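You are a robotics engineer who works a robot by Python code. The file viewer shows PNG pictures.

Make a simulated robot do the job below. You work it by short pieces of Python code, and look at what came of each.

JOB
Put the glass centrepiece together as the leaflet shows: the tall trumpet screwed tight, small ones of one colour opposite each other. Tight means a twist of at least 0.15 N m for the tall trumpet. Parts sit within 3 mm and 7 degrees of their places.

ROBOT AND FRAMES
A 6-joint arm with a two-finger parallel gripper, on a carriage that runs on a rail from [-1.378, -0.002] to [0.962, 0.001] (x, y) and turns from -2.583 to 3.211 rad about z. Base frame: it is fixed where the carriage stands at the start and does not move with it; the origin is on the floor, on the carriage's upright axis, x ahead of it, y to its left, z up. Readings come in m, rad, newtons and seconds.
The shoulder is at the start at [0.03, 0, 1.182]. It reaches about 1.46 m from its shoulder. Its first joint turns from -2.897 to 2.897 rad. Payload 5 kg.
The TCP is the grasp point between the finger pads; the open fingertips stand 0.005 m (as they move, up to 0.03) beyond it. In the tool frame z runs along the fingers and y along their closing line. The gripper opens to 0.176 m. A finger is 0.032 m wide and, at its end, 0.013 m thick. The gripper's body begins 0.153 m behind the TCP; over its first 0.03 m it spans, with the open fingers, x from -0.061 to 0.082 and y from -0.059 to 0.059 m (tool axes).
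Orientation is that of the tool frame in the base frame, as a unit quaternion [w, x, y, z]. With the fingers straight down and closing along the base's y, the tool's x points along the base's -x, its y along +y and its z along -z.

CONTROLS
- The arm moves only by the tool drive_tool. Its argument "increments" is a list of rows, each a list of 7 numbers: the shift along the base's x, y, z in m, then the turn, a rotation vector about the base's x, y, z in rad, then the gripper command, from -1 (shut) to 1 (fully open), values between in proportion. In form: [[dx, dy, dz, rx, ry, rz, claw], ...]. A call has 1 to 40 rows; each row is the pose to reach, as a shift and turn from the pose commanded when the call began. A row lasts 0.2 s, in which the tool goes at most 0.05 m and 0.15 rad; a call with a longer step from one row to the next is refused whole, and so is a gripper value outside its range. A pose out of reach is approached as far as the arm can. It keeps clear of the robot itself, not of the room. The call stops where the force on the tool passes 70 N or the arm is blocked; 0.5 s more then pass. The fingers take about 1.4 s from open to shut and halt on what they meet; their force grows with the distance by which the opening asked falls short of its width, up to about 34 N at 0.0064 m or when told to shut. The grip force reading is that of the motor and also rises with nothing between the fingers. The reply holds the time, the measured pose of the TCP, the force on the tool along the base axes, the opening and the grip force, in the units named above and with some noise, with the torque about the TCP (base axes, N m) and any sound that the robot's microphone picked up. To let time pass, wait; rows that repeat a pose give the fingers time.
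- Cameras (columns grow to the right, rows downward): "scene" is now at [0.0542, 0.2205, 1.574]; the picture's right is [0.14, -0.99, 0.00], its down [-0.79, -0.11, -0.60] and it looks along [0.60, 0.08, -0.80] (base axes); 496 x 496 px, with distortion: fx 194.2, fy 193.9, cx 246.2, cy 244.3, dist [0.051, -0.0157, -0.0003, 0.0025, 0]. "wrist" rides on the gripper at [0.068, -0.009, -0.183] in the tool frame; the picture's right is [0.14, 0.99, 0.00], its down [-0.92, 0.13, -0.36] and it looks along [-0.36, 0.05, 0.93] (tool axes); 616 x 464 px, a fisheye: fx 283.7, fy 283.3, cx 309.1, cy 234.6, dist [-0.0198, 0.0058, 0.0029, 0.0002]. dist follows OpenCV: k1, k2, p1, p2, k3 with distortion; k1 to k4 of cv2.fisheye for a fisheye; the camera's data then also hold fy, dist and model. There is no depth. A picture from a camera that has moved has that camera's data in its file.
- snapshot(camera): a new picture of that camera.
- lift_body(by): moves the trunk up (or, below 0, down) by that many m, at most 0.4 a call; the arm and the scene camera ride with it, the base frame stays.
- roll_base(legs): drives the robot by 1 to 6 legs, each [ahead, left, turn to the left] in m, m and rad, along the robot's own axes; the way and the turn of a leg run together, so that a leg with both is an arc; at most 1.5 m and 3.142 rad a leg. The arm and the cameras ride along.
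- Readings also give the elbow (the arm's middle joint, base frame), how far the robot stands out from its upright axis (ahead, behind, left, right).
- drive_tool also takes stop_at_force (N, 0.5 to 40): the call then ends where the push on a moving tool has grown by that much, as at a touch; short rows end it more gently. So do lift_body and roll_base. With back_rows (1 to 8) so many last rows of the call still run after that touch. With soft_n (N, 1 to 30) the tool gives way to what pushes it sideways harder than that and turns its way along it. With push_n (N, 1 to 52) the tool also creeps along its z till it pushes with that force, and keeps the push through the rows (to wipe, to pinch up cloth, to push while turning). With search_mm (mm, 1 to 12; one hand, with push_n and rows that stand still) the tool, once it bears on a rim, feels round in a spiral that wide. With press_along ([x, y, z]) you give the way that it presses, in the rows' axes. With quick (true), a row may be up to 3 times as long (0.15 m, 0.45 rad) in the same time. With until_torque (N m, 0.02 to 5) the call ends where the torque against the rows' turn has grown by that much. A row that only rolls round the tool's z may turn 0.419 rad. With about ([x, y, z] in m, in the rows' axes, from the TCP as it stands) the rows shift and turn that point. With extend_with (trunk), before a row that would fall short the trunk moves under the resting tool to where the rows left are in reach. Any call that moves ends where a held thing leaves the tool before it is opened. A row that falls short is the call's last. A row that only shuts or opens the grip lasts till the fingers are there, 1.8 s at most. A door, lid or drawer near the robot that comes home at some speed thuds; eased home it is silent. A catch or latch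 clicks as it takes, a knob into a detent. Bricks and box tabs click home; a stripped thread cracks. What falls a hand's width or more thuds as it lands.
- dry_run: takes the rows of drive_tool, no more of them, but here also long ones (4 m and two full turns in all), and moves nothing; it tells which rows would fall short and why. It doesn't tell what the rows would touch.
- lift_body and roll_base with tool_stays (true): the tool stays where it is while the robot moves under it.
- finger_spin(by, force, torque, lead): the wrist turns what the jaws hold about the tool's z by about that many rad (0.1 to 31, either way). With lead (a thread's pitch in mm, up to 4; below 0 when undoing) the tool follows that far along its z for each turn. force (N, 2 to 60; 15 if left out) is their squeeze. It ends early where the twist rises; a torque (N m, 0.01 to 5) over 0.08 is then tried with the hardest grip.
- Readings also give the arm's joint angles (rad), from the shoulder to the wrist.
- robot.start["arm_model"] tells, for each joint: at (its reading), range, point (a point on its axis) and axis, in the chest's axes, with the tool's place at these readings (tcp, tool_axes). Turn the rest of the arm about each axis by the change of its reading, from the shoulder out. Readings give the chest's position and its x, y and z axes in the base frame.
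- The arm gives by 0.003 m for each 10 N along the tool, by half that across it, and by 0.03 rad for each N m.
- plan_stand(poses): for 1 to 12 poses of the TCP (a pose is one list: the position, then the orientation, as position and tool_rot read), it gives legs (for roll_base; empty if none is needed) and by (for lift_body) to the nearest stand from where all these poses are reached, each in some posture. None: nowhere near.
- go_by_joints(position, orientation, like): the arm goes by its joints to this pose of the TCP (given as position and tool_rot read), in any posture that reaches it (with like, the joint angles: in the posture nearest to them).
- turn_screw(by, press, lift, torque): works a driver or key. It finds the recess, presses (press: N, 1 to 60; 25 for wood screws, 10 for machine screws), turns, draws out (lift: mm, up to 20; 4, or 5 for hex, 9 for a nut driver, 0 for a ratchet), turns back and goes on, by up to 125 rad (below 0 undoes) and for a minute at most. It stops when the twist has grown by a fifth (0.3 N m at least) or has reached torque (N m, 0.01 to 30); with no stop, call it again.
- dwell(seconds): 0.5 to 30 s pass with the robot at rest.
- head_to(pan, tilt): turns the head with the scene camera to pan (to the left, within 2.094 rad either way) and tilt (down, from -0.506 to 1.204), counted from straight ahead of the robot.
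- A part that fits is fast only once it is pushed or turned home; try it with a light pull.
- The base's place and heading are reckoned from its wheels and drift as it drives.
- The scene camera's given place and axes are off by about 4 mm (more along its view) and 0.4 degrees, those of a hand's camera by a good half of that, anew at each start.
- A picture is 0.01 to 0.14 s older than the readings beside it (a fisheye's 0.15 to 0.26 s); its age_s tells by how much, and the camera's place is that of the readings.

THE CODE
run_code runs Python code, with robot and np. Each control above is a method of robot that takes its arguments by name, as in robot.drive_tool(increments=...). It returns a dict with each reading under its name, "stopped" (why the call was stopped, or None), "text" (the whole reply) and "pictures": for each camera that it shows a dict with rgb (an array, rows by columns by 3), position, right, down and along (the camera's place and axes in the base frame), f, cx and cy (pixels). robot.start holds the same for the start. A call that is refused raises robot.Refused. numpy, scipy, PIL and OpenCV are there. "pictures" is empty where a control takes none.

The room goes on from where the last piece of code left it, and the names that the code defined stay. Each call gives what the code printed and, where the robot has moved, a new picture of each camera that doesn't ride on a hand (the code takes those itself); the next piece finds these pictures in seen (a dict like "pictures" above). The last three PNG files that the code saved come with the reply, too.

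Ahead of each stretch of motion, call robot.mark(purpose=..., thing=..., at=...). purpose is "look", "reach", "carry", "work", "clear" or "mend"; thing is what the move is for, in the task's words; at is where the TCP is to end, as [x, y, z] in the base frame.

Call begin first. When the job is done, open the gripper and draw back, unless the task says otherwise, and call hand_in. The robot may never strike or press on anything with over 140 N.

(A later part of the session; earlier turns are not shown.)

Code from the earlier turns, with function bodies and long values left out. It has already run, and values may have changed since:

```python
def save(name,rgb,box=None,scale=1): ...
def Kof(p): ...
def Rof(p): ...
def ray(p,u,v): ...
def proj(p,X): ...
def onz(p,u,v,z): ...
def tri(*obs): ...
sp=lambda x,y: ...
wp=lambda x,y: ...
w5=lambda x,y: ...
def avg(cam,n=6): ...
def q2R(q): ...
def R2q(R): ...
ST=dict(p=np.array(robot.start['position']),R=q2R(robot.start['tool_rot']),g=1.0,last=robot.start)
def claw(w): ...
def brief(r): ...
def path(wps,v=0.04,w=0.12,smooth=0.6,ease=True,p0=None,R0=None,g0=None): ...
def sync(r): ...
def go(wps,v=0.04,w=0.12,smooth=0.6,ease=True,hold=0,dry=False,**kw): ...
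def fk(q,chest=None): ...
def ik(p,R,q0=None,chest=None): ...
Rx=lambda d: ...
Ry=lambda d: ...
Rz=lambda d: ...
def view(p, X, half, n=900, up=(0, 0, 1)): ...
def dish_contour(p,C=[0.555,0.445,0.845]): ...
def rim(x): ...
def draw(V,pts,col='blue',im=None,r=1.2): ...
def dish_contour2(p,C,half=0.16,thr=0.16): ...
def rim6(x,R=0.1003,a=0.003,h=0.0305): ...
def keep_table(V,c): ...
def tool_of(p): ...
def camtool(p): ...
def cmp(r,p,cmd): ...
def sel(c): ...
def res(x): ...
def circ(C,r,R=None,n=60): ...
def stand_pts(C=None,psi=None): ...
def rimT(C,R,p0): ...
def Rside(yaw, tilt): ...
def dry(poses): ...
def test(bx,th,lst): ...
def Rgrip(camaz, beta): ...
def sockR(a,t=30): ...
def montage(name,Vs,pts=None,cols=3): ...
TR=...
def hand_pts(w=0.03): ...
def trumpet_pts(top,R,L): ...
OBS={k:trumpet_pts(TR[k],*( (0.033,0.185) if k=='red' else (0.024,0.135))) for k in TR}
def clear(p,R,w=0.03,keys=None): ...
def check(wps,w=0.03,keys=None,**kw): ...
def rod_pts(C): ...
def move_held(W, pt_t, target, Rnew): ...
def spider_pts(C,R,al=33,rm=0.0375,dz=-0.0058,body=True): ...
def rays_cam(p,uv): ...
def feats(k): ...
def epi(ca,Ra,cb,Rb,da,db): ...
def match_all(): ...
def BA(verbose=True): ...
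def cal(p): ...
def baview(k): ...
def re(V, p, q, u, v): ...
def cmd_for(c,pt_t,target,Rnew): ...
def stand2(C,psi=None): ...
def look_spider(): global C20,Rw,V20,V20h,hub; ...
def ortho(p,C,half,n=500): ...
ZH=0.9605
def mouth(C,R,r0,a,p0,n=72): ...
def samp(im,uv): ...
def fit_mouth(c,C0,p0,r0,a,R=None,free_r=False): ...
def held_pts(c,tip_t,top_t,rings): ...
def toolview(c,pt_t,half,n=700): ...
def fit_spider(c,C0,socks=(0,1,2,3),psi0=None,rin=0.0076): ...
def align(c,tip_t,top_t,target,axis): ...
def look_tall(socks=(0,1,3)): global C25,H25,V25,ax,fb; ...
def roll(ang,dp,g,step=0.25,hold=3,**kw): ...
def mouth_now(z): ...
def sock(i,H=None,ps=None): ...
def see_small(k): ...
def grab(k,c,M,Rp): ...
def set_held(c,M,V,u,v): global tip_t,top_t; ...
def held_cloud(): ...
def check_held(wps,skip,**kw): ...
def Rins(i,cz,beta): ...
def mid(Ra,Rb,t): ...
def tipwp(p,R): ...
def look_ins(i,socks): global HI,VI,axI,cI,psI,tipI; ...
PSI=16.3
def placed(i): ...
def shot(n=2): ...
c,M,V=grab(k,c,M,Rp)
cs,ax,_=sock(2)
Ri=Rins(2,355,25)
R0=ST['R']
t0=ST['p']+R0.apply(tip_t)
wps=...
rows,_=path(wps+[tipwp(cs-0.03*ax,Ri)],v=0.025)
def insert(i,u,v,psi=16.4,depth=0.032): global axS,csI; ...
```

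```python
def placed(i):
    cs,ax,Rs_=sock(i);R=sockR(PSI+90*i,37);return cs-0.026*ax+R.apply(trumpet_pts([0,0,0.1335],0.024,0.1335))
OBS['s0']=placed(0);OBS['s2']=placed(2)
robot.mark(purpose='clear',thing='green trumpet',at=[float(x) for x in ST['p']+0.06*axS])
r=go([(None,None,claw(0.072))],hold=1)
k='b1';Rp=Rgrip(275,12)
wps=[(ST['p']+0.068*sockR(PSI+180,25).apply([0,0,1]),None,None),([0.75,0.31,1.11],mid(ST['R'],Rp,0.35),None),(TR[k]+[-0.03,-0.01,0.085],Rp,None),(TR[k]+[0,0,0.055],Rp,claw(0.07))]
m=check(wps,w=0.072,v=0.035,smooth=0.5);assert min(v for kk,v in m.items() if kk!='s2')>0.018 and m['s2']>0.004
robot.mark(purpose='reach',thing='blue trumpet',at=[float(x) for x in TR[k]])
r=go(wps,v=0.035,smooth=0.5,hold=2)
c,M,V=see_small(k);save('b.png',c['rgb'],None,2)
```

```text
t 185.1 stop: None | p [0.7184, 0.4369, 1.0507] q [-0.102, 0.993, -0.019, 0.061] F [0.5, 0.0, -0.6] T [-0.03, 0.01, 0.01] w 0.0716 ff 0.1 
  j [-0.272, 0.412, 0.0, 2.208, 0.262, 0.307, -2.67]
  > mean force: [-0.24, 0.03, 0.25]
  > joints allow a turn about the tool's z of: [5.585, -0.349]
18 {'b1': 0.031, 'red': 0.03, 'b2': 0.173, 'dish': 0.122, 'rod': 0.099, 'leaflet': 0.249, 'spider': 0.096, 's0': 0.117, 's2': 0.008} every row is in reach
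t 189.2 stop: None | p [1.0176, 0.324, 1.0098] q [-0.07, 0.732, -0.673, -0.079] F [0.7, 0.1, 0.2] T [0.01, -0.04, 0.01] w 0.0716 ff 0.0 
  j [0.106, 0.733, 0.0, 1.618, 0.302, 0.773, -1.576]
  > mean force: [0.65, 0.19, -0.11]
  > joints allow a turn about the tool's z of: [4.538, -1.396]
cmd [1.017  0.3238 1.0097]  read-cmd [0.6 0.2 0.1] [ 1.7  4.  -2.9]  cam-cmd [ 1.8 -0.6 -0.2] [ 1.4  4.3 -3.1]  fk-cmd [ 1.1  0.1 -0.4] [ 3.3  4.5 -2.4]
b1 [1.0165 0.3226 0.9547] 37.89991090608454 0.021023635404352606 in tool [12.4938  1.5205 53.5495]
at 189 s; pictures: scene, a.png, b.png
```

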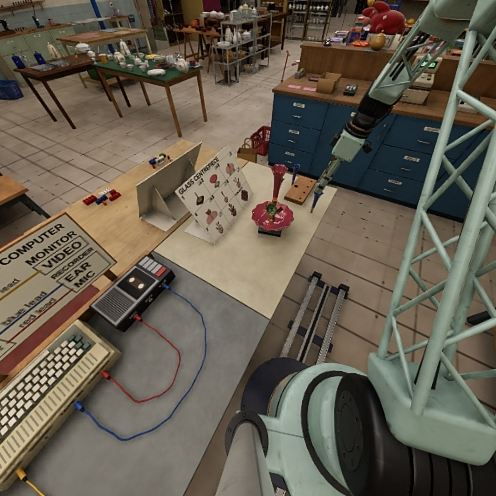

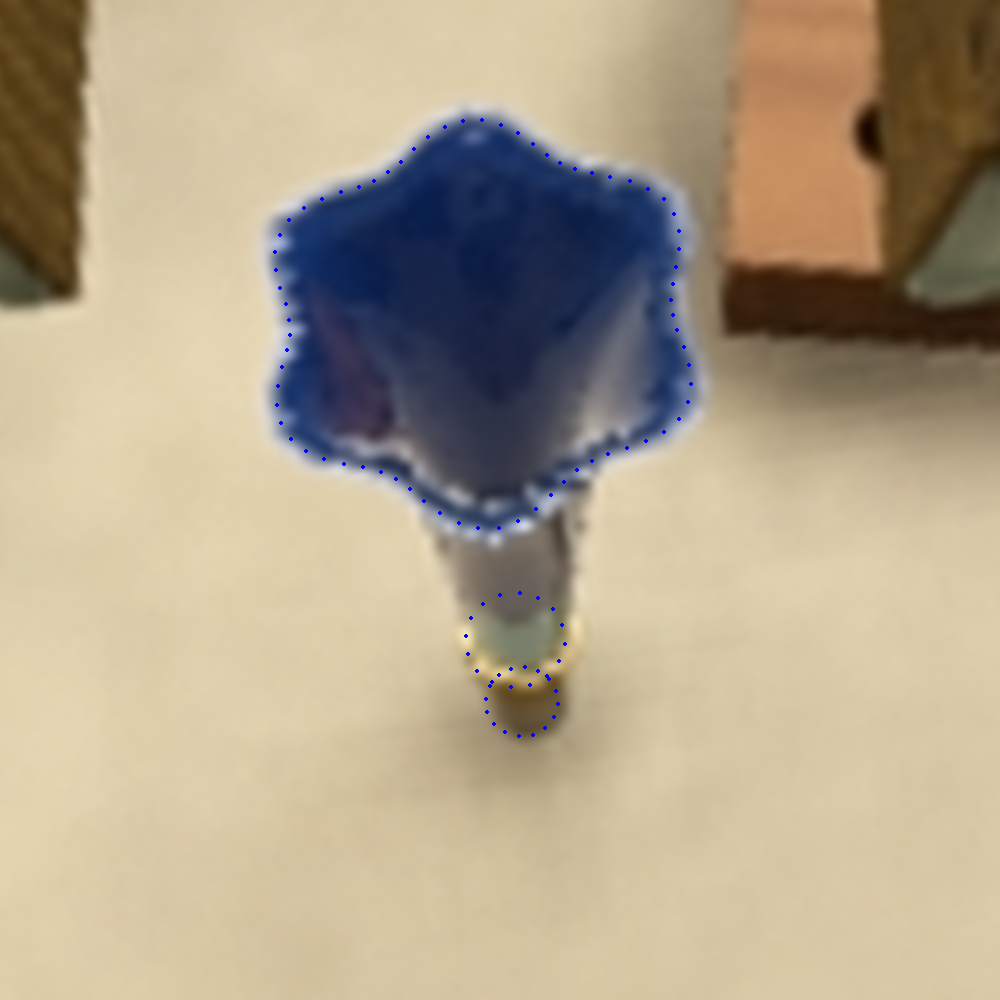

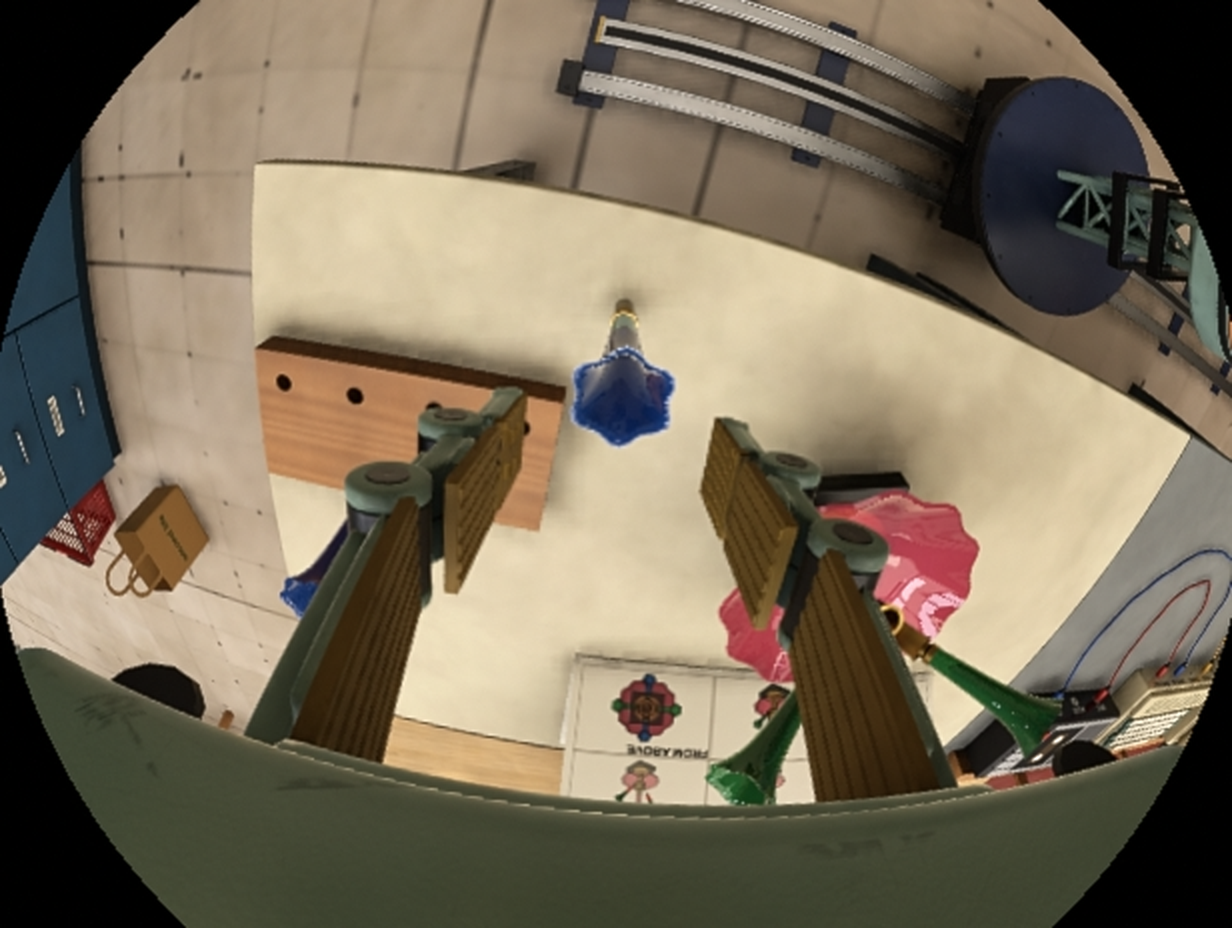

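```python
c,M,V=grab(k,c,M,Rp)
```

```text
t 190.7 stop: None | p [1.0167, 0.3228, 0.9573] q [-0.075, 0.732, -0.673, -0.078] F [-0.6, 0.6, 0.6] T [0.0, -0.02, 0.0] w 0.0633 ff 0.1 
  j [0.108, 0.78, 0.0, 1.653, 0.335, 0.688, -1.623]
  > joints allow a turn about the tool's z of: [4.538, -1.396]
t 192.4 stop: None | p [1.0167, 0.3228, 0.9572] q [-0.075, 0.732, -0.673, -0.078] F [0.7, -0.3, 0.3] T [0.01, -0.02, 0.03] w 0.0431 ff 32.1 
  j [0.108, 0.78, 0.0, 1.653, 0.335, 0.688, -1.623]
  > mean force: [0.09, 0.16, 0.04]
  > joints allow a turn about the tool's z of: [4.538, -1.396]
cmd [1.016  0.3219 0.9586]  read-cmd [ 0.7  0.9 -1.4] [ 9.8  0.1 -6.6]  cam-cmd [ 1.6 -0.8 -0.1] [ 7.5 -0.5 -5.6]  fk-cmd [ 0.4 -0.  -0.7] [ 8.7  0.9 -3.6]
b1 [1.0166 0.3213 0.9547] 37.34570426831361 0.021800326842557363 in tool [1.2869 0.3876 3.1275]
at 192 s; pictures: scene, a.png
```

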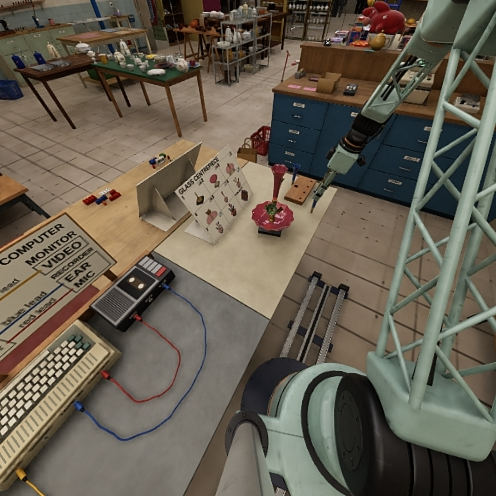

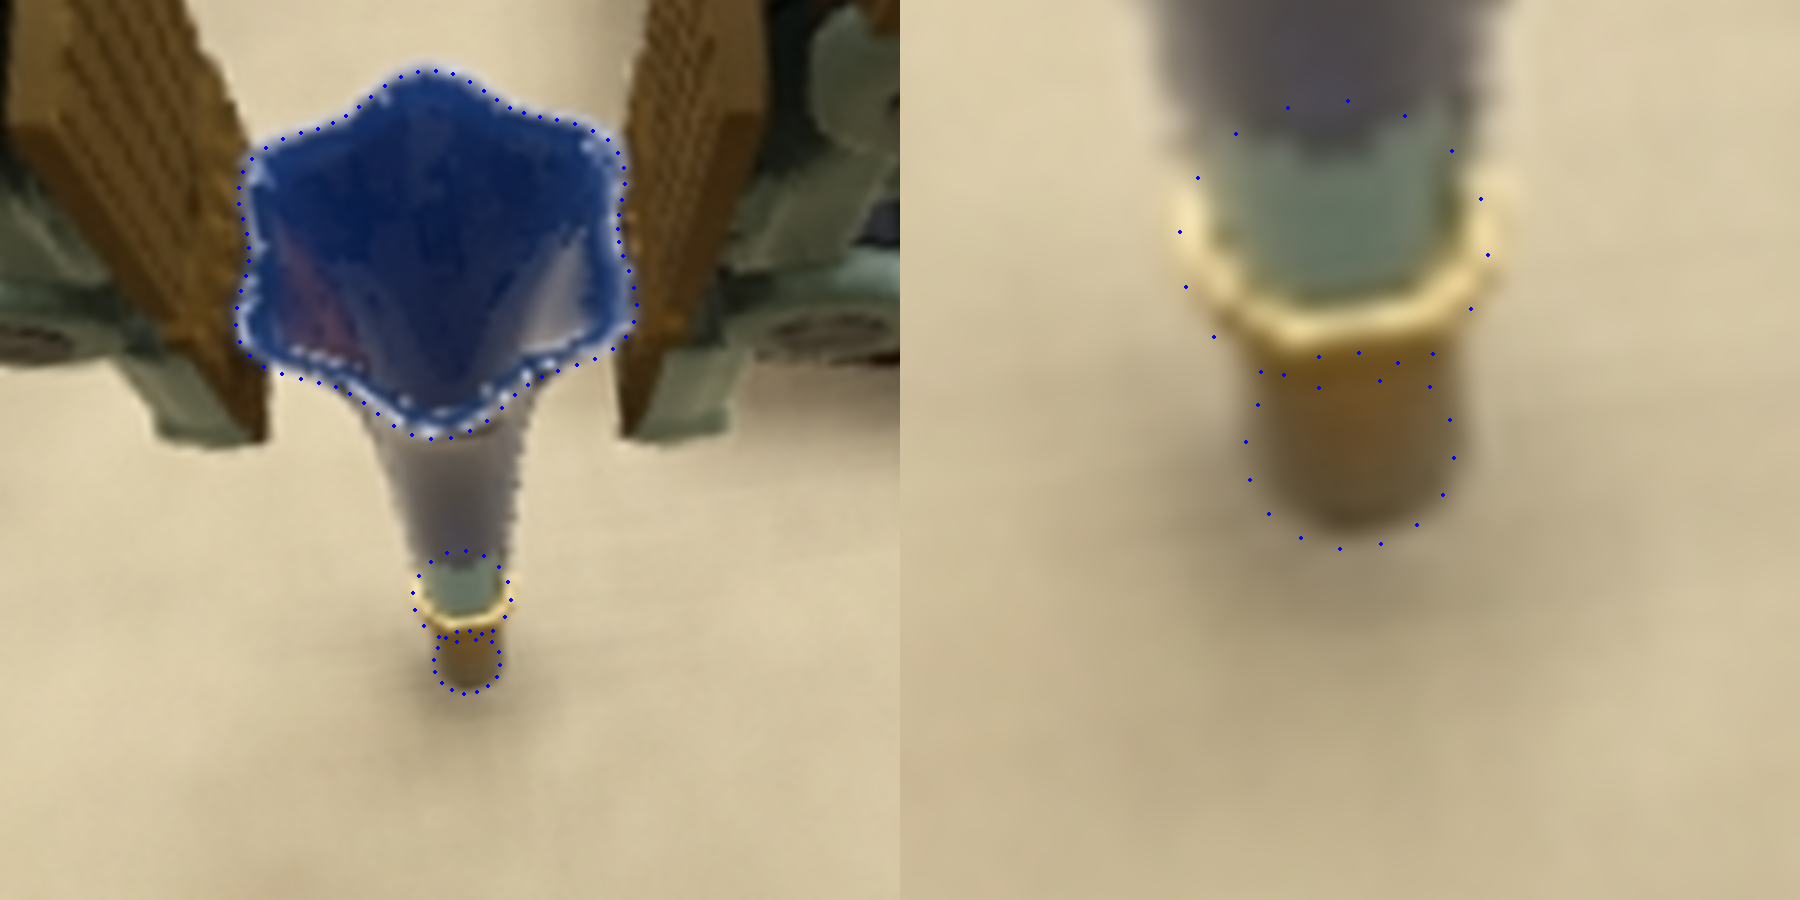

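```python
set_held(c,M,V,459,440);del OBS['b1'];RODC=np.array([0.8107,0.4648]);PSI=16.5
cs,ax,_=sock(3);Ri=Rins(3,270,12);R0=ST['R'];t0=ST['p']+R0.apply(tip_t)
wps=[tipwp(t0+[0,0,0.04],R0),tipwp([0.93,0.335,0.965],mid(R0,Ri,0.45)),tipwp(cs+0.035*ax+[0.012,0,0],Ri),tipwp(cs+0.011*ax,Ri)]
m=check(wps,w=0.044,v=0.028);m2=check_held(wps,'b1',v=0.028);assert min(m.values())>0.02 and min(m2.values())>0.006
robot.mark(purpose='carry',thing='blue trumpet',at=[float(x) for x in cs-0.026*ax-Ri.apply(tip_t)])
r=go(wps,v=0.028,hold=3)
look_ins(3,(3,))
```

```text
[0.0293 0.0005 0.1337] [0.0013 0.0004 0.0031]
13 {'red': 0.069, 'b2': 0.171, 'dish': 0.114, 'rod': 0.131, 'leaflet': 0.351, 'spider': 0.121, 's0': 0.096, 's2': 0.095} every row is in reach
held {'red': 0.031, 'b2': 0.2, 'dish': 0.069, 'rod': 0.036, 'leaflet': 0.27, 'spider': 0.011, 's0': 0.045, 's2': 0.046}
t 195.7 stop: None | p [0.8448, 0.3514, 1.0777] q [0.207, -0.645, 0.66, 0.325] F [0.3, -0.3, 0.0] T [-0.02, -0.04, 0.0] w 0.0431 ff 32.3 
  j [0.241, 0.592, 0.0, 2.025, 1.08, 0.937, -2.243]
  > mean force: [-0.29, -0.08, -0.54]
  > joints allow a turn about the tool's z of: [5.236, -0.698]
cmd [0.8448 0.3514 1.0782]  read-cmd [-0.  -0.  -0.5] [ 0.9  6.1 -1.7]  cam-cmd [ 0.7 -1.1 -1.2] [ 1.2  4.8 -1.2]  fk-cmd [ 0.2 -0.6 -2. ] [ 1.4  5.3 -3.3]
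hub [0.8153 0.4647 0.9605] 7.941759486505962 tip along 9.78 lateral [1.6503 0.417  0.1225] angle 4.895896455133942
at 196 s; pictures: scene, a.png
```

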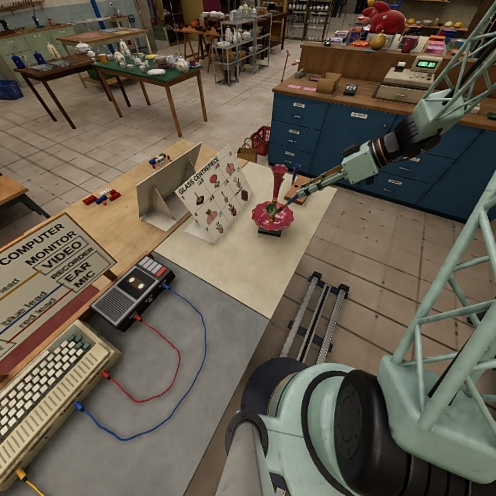

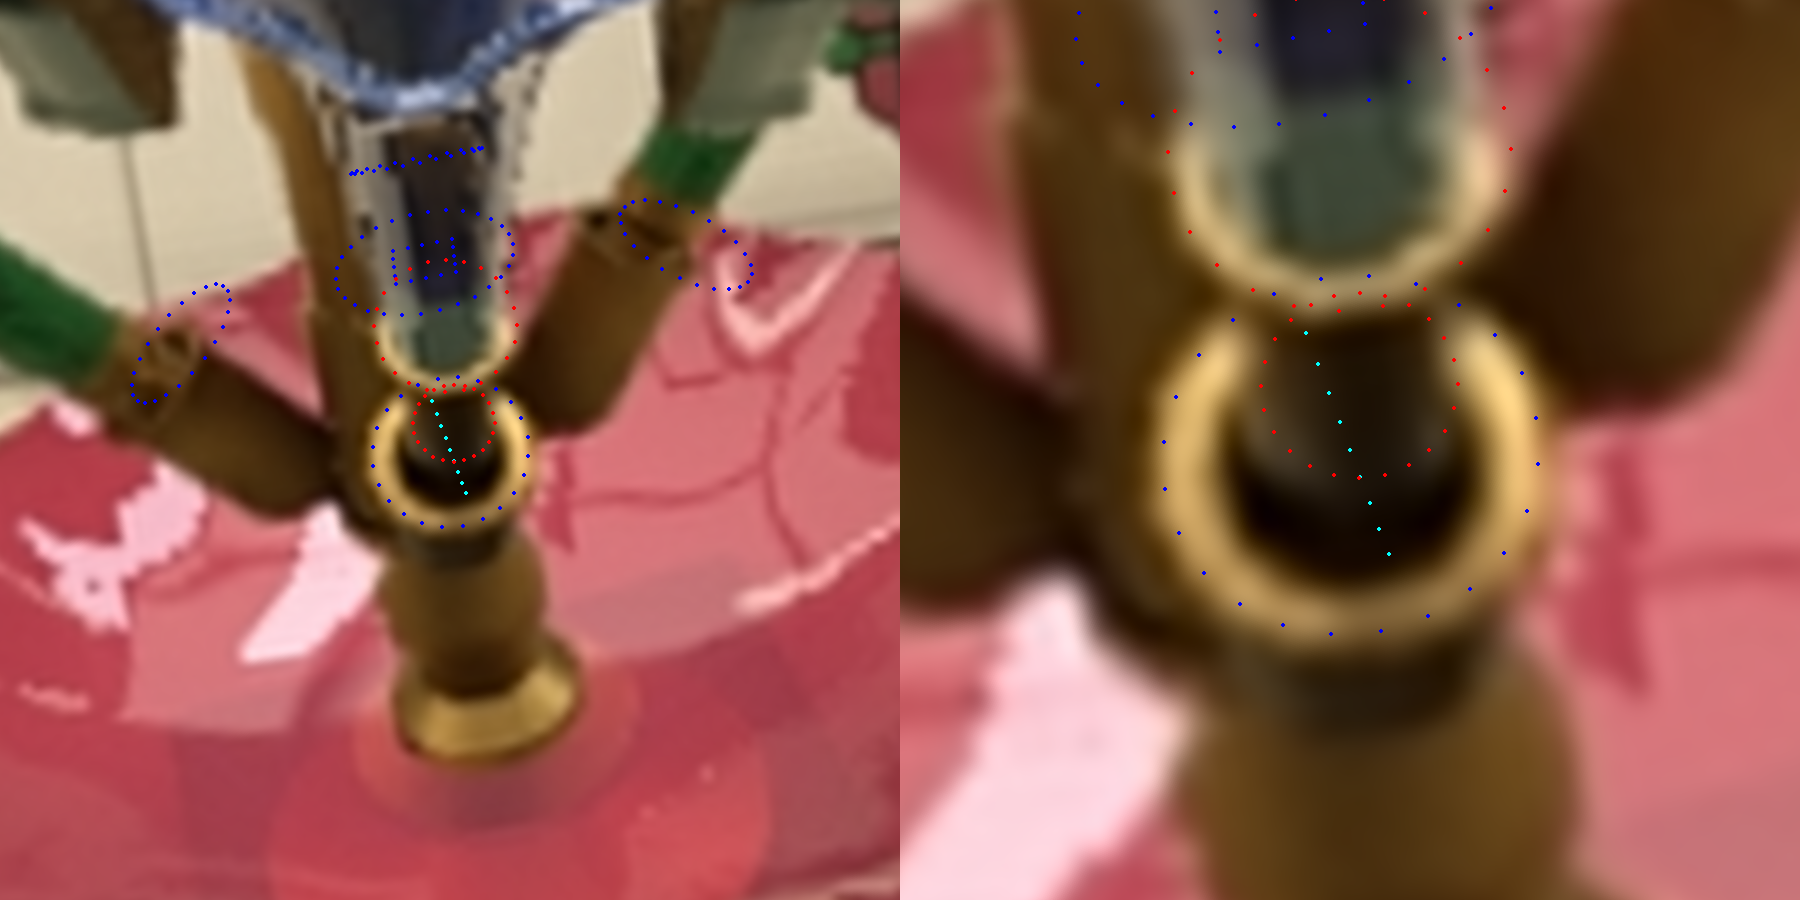

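```python
def retip(du,dv):
    global tip_t
    o,d=ray(VI,*(proj(VI,tipI)[0]+[du,dv]));X=o+d*((tipI-o)@axI)/(d@axI);tip_t=cI['Rt'].inv().apply(X-cI['pt'])
retip(-6,17);HI=np.r_[RODC,ZH];psI=PSI
r=insert(3,452,461)
def look_ins2(i):
    global cI,HI,psI,tipI,axI,VI
    cI=shot(3);tipI,axI,hp=held_pts(cI,tip_t,top_t,[(0,0.0055),(0.036,0.0083)])
    HI,psI=np.r_[RODC,ZH],PSI;cs,ax,_=sock(i);d=tipI-cs
    print('tip along',round(d@ax*1e3,2),'lateral',(d-(d@ax)*ax)*1e3,'angle',np.degrees(np.arccos(axI@ax)))
    V1_=view(cI,cs,0.06,900,up=cI['Rt'].apply([-1,0,0]));VI=view(cI,cs,0.025,900,up=cI['Rt'].apply([-1,0,0]));ims=[]
    for v_ in (V1_,VI):
        im=draw(v_,spider_pts(HI,Rz(psI),body=False),r=1.5);im=draw(v_,cs+np.linspace(-.02,.02,9)[:,None]*ax,'cyan',im,1.5);ims.append(np.array(draw(v_,hp,'red',im,1.5)))
    save('a.png',np.hstack(ims))
look_ins2(3);print('depth',(tipI-csI)@axS)
```

```text
t 199.3 stop: stopped in row 16: the force on the tool changed by as much as was asked; the commanded pose now lies on the row's line, as far along as the tool got | p [0.838, 0.3704, 1.0478] q [0.214, -0.644, 0.659, 0.324] F [0.7, -0.2, 0.8] T [0.01, 0.09, 0.03] w 0.0431 ff 31.5 
  j [0.215, 0.627, 0.0, 2.053, 1.157, 0.897, -2.321]
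  > joints allow a turn about the tool's z of: [5.236, -0.698]
  > stopped in row 16: the force on the tool changed by as much as was asked; the commanded pose now lies on the row's line, as far along as the tool got
cmd [0.838  0.3704 1.0478]  read-cmd [0. 0. 0.] [0. 0. 0.]  cam-cmd [1.5 0.1 0.9] [0.5 0.7 1.5]  fk-cmd [ 0.3 -1.5 -1. ] [-0.5  0.4 -0.7]
tip along -25.02 lateral [-0.0728 -0.1679 -0.0929] angle 0.2817585947844248
depth -0.025022015572186647
at 199 s; pictures: scene, a.png
```

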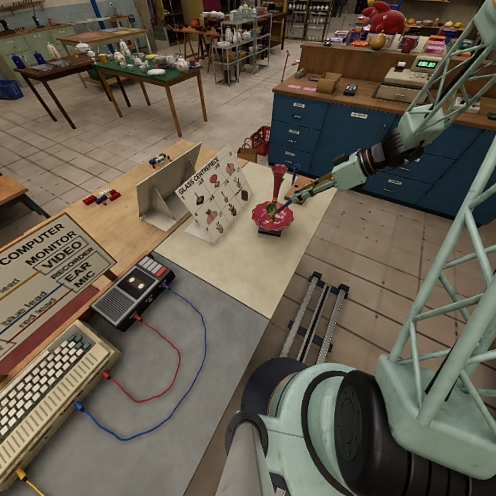

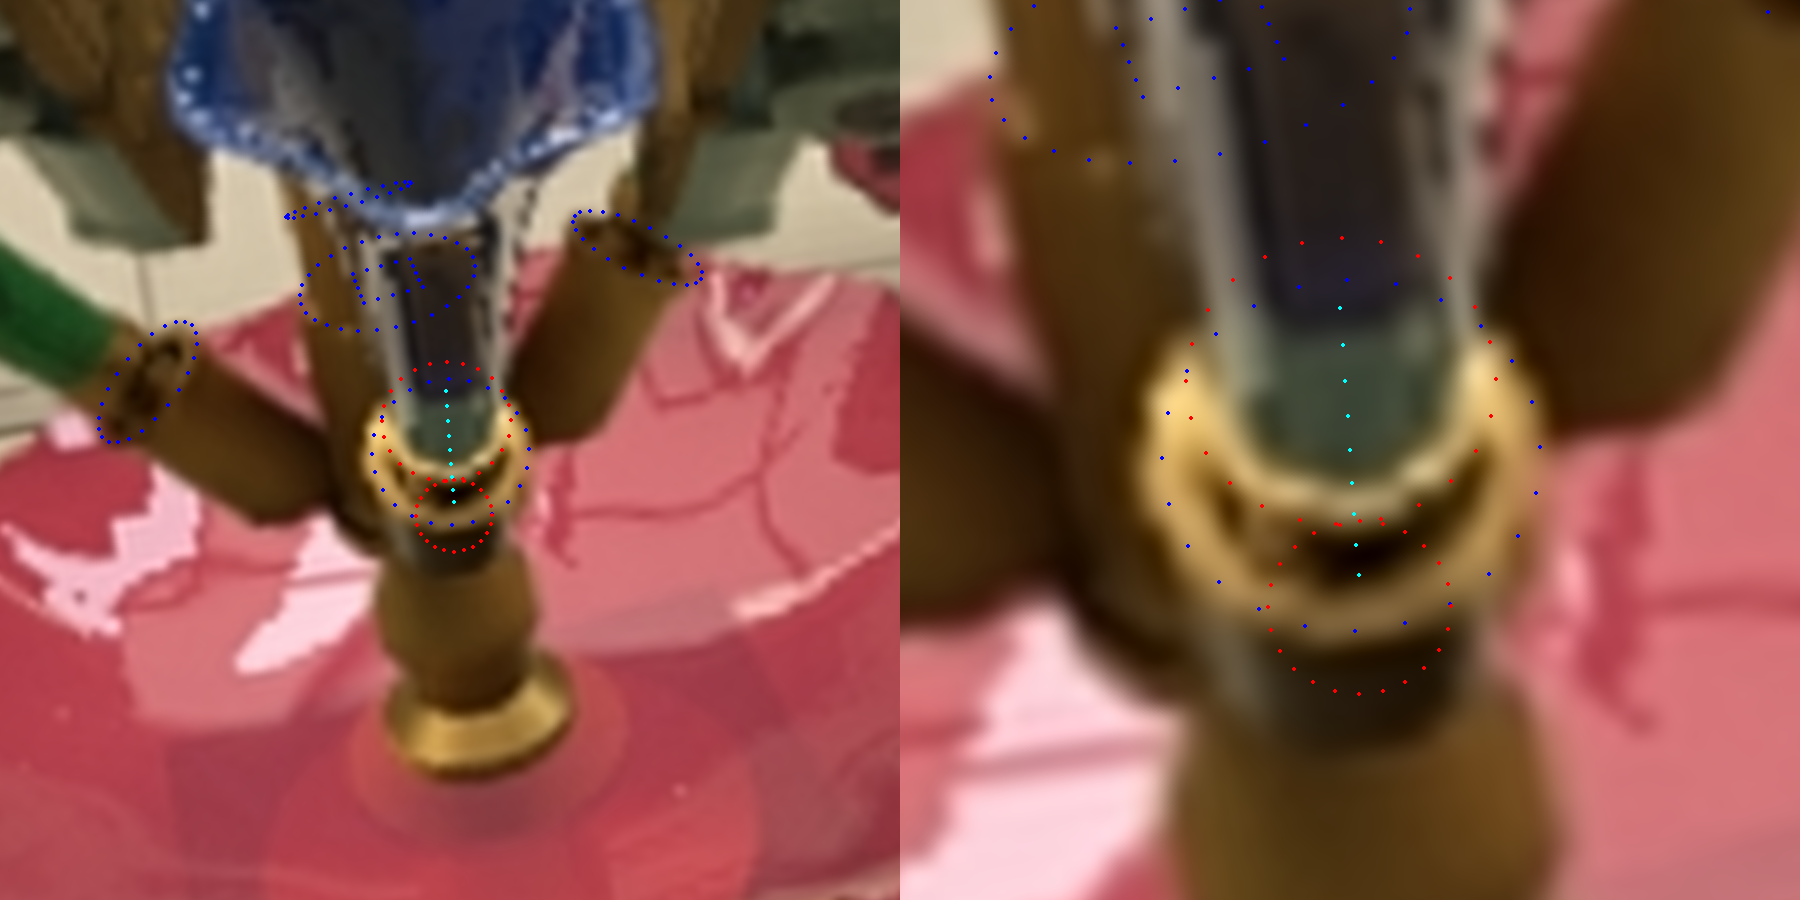

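```python
OBS['s3']=placed(3)
robot.mark(purpose='clear',thing='blue trumpet',at=[float(x) for x in ST['p']+0.06*axS])
r=go([(None,None,claw(0.072))],hold=1)
k='b2';Rp=Rgrip(238,12)
wps=[(ST['p']+0.07*sockR(PSI+270,38).apply([0,0,1]),None,None),([1.02,0.36,1.11],mid(ST['R'],Rp,0.5),None),(TR[k]+[-0.02,-0.015,0.085],Rp,None),(TR[k]+[0,0,0.055],Rp,claw(0.07))]
m=check(wps,w=0.072,v=0.035,smooth=0.5);assert min(v for kk,v in m.items() if kk!='s3')>0.018 and m['s3']>0.004
robot.mark(purpose='reach',thing='blue trumpet',at=[float(x) for x in TR[k]])
r=go(wps,v=0.035,smooth=0.5,hold=2)
c,M,V=see_small(k);save('b.png',c['rgb'],None,2)
```

```text
t 200.3 stop: None | p [0.8383, 0.3703, 1.0475] q [0.214, -0.644, 0.659, 0.324] F [0.1, 0.5, 0.7] T [0.02, 0.0, -0.01] w 0.0714 ff 0.0 
  j [0.215, 0.628, 0.0, 2.053, 1.157, 0.897, -2.323]
  > mean force: [-0.29, 0.03, 0.26]
  > joints allow a turn about the tool's z of: [5.236, -0.698]
16 {'red': 0.06, 'b2': 0.03, 'dish': 0.116, 'rod': 0.107, 'leaflet': 0.246, 'spider': 0.097, 's0': 0.078, 's2': 0.068, 's3': 0.009} every row is in reach
t 204.1 stop: None | p [1.1814, 0.5044, 1.0099] q [0.089, -0.482, 0.87, 0.052] F [0.4, -0.5, -0.6] T [0.0, 0.01, -0.01] w 0.0714 ff 0.0 
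  j [-0.04, 1.0, 0.0, 1.009, 0.14, 0.965, -0.641]
  > mean force: [0.94, -0.25, -0.27]
  > joints allow a turn about the tool's z of: [3.665, -2.269]
cmd [1.1808 0.5052 1.0097]  read-cmd [ 0.6 -0.8  0.2] [-0.   5.5  0.1]  cam-cmd [ 0.3 -0.5 -0. ] [-1.8  4.   1.1]  fk-cmd [ 0.6 -1.5 -0.4] [ 0.1  5.2 -0.5]
b2 [1.1804 0.5061 0.9547] 5.057287060569745 0.021633161982662005 in tool [10.3086  1.5267 54.1483]
at 204 s; pictures: scene, a.png, b.png
```

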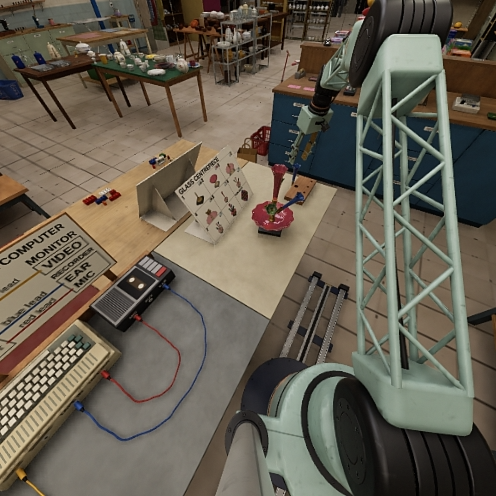

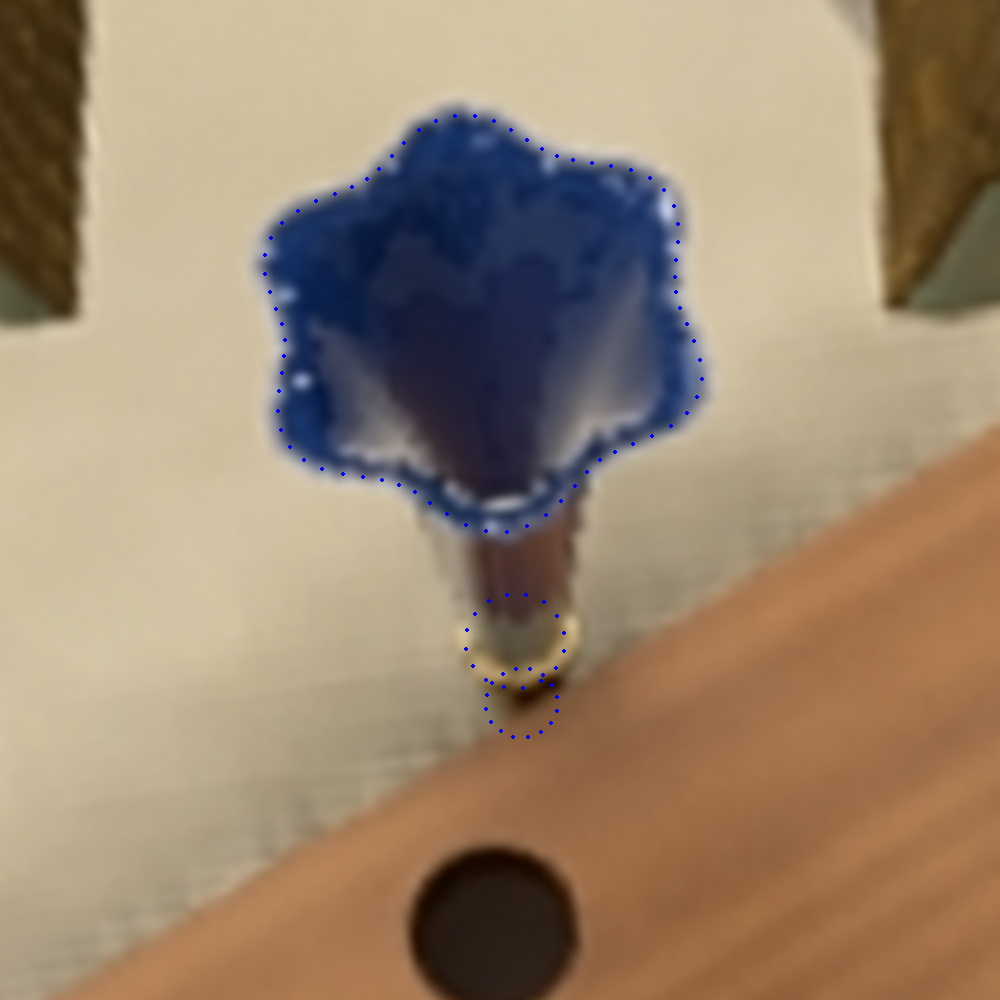

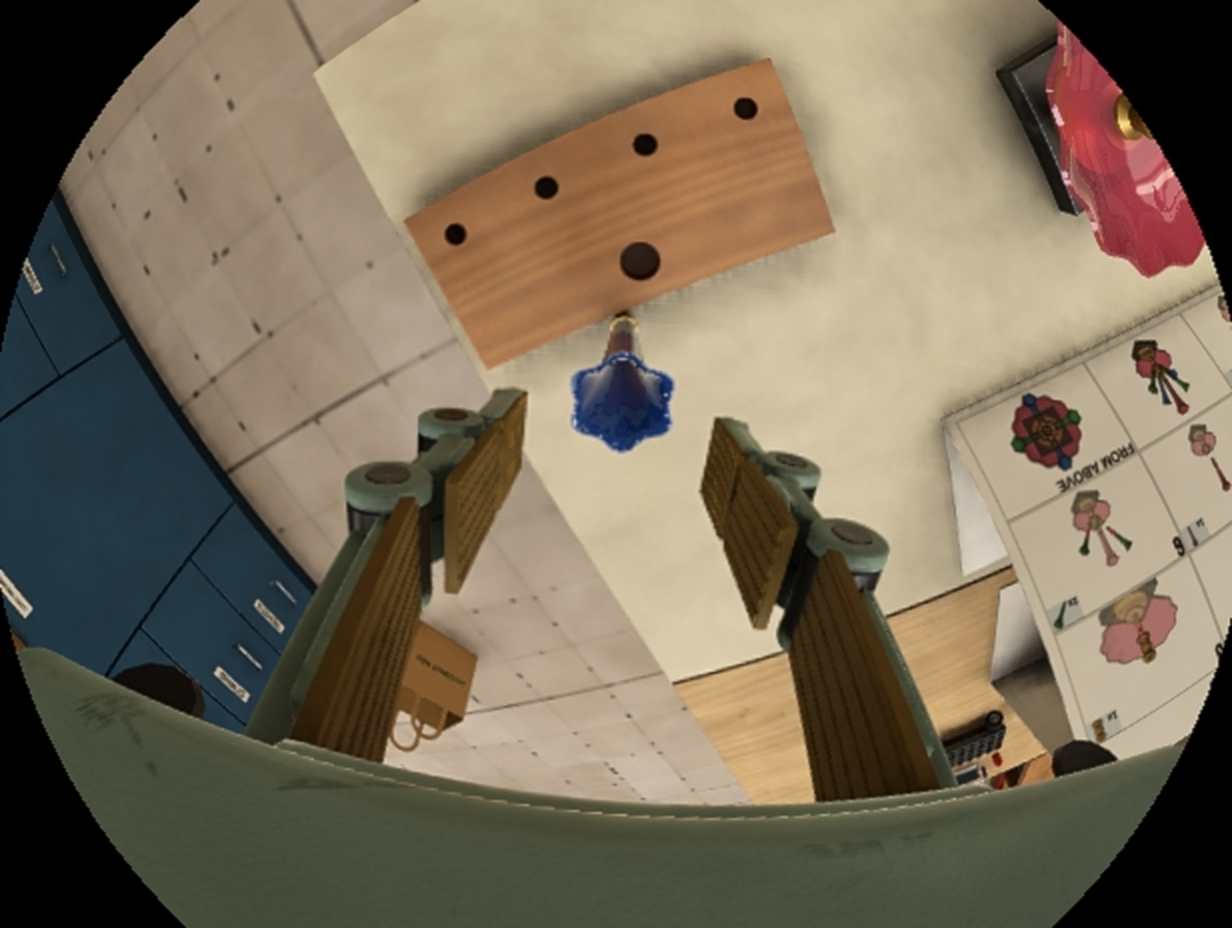

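```python
c,M,V=grab(k,c,M,Rp)
```

```text
t 205.4 stop: None | p [1.1806, 0.5053, 0.9573] q [0.096, -0.483, 0.869, 0.052] F [0.4, 0.7, 0.8] T [0.01, -0.01, 0.01] w 0.0638 ff 0.0 
  j [-0.04, 1.031, 0.0, 1.056, 0.152, 0.874, -0.658]
  > joints allow a turn about the tool's z of: [3.665, -2.269]
t 207.8 stop: None | p [1.1807, 0.5055, 0.957] q [0.096, -0.483, 0.869, 0.052] F [0.5, -0.1, -0.3] T [0.02, -0.01, 0.0] w 0.0411 ff 20.2 
  j [-0.04, 1.031, 0.0, 1.056, 0.152, 0.874, -0.658]
  > mean force: [-0.11, 0.08, 0.0]
  > joints allow a turn about the tool's z of: [3.665, -2.269]
cmd [1.1799 0.506  0.9585]  read-cmd [ 0.8 -0.5 -1.5] [ 6.1 -2.   2.3]  cam-cmd [ 1.3  0.  -0.3] [ 4.1 -1.8  1.4]  fk-cmd [ 1.5 -1.8 -0.4] [ 7.  -1.9 -1.1]
b2 [1.1802 0.5049 0.9547] 3.704260589027734 0.021691020486999977 in tool [1.484  0.6561 2.9736]
at 208 s; pictures: scene, a.png
```

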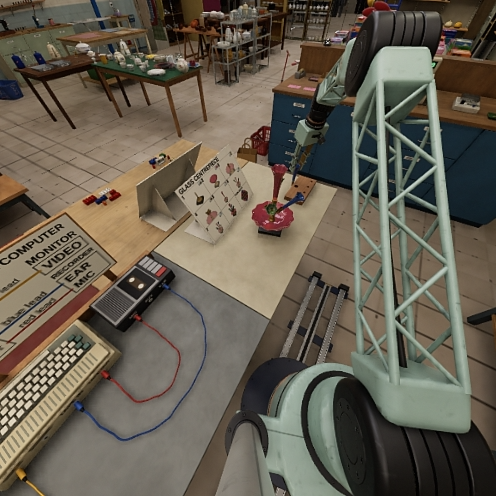

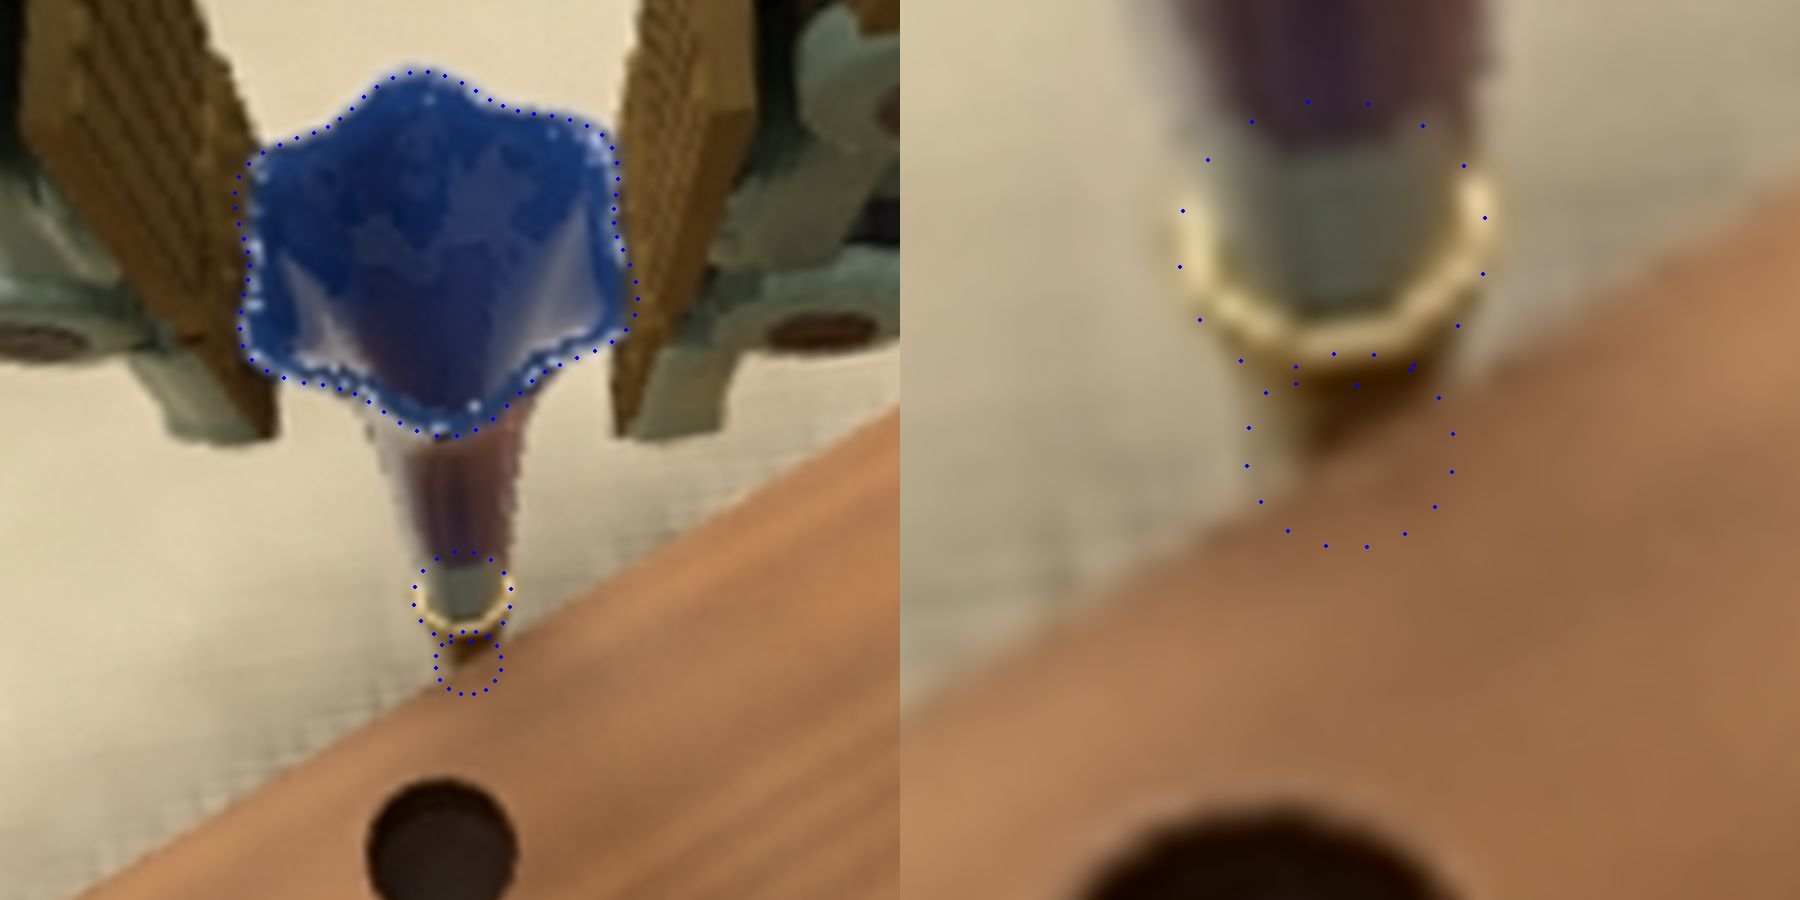

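```python
set_held(c,M,V,451,456);del OBS['b2']
cs,ax,_=sock(1);Ri=Rins(1,262,12);R0=ST['R'];t0=ST['p']+R0.apply(tip_t)
wps=[tipwp(t0+[0,0.006,0.055],R0),tipwp([1.0,0.56,0.975],mid(R0,Ri,0.55)),tipwp([0.86,0.55,0.99],Ri),tipwp(cs+0.038*ax+[0.006,0.002,0],Ri),tipwp(cs+0.011*ax,Ri)]
m=check(wps,w=0.044,v=0.03);m2=check_held(wps,'b2',v=0.03);assert min(m.values())>0.02 and min(m2.values())>0.006
robot.mark(purpose='carry',thing='blue trumpet',at=[float(x) for x in cs-0.026*ax-Ri.apply(tip_t)])
r=go(wps,v=0.03,hold=3)
look_ins2(1)
```

```text
[0.0308 0.0009 0.1332] [0.0015 0.0007 0.003 ]
20 {'red': 0.07, 'dish': 0.142, 'rod': 0.121, 'leaflet': 0.142, 'spider': 0.12, 's0': 0.088, 's2': 0.105, 's3': 0.16} every row is in reach
held {'red': 0.03, 'dish': 0.078, 'rod': 0.029, 'leaflet': 0.153, 'spider': 0.011, 's0': 0.045, 's2': 0.045, 's3': 0.063}
t 212.5 stop: None | p [0.7785, 0.5801, 1.076] q [-0.04, -0.654, 0.731, -0.19] F [-0.7, -0.2, -0.5] T [0.03, -0.01, -0.02] w 0.0411 ff 19.8 
  j [-0.546, 0.686, 0.0, 1.59, -0.407, 1.068, -0.278]
  > mean force: [0.15, -0.54, -0.36]
  > joints allow a turn about the tool's z of: [3.142, -2.618]
cmd [0.7778 0.5793 1.0776]  read-cmd [ 0.7  0.8 -1.6] [1.  5.1 0.1]  cam-cmd [ 1.1  0.2 -1.1] [0.3 2.8 0.2]  fk-cmd [ 0.6 -0.4 -1.3] [ 3.3  3.9 -0.3]
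tip along 10.02 lateral [ 0.226   0.9137 -0.5374] angle 0.21874288643424988
at 213 s; pictures: scene, a.png
```

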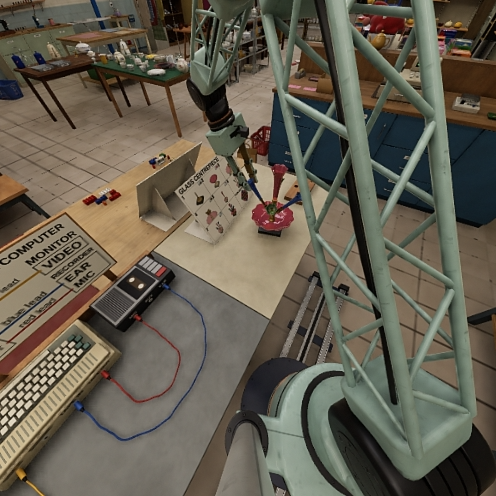

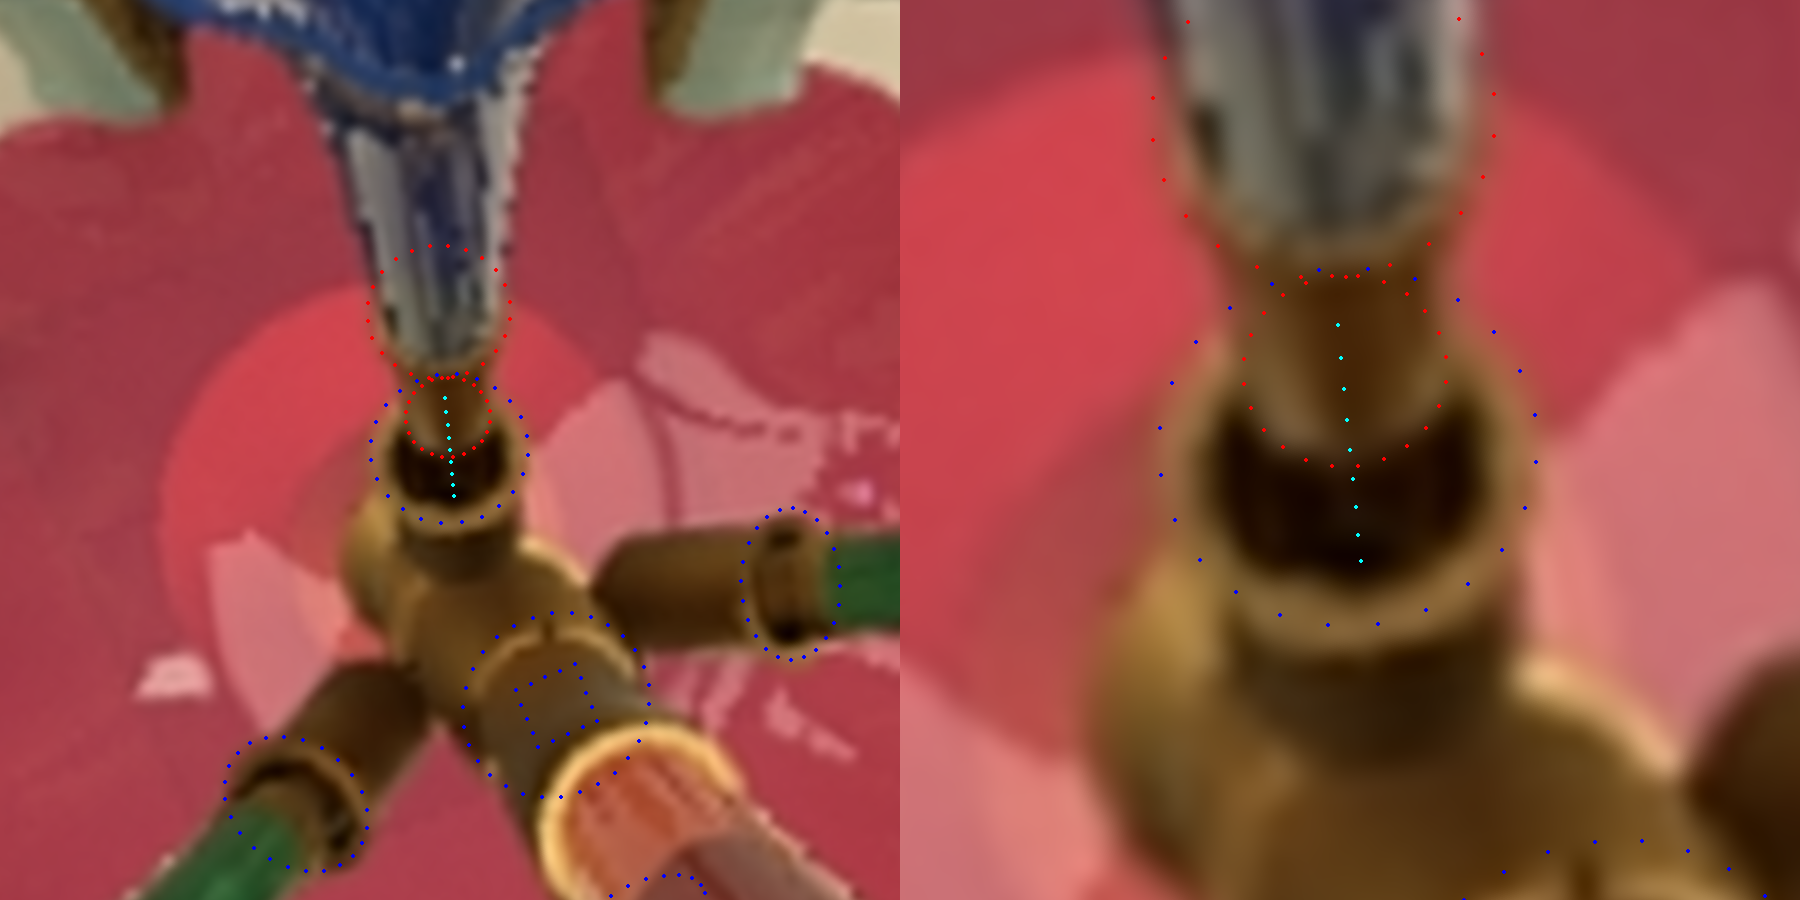

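```python
r=insert(1,448,465)
look_ins2(1);print('depth',(tipI-csI)@axS)
```

```text
t 216.1 stop: stopped in row 16: the force on the tool changed by as much as was asked; the commanded pose now lies on the row's line, as far along as the tool got | p [0.7833, 0.5588, 1.0488] q [-0.041, -0.653, 0.731, -0.193] F [-2.0, 1.5, 0.3] T [0.05, 0.15, -0.09] w 0.0411 ff 19.7 
  j [-0.529, 0.698, 0.0, 1.641, -0.431, 1.011, -0.26]
  > joints allow a turn about the tool's z of: [3.142, -2.618]
  > stopped in row 16: the force on the tool changed by as much as was asked; the commanded pose now lies on the row's line, as far along as the tool got
cmd [0.7833 0.5588 1.0488]  read-cmd [0. 0. 0.] [0. 0. 0.]  cam-cmd [ 0.1 -0.  -1. ] [-1.7  0.1 -2.3]  fk-cmd [-0.3 -0.2 -0.8] [1.4 0.3 0.7]
tip along -25.14 lateral [-0.6138 -2.0072  1.1584] angle 0.32965549818604706
depth -0.025141153710796074
at 216 s; pictures: scene, a.png
```

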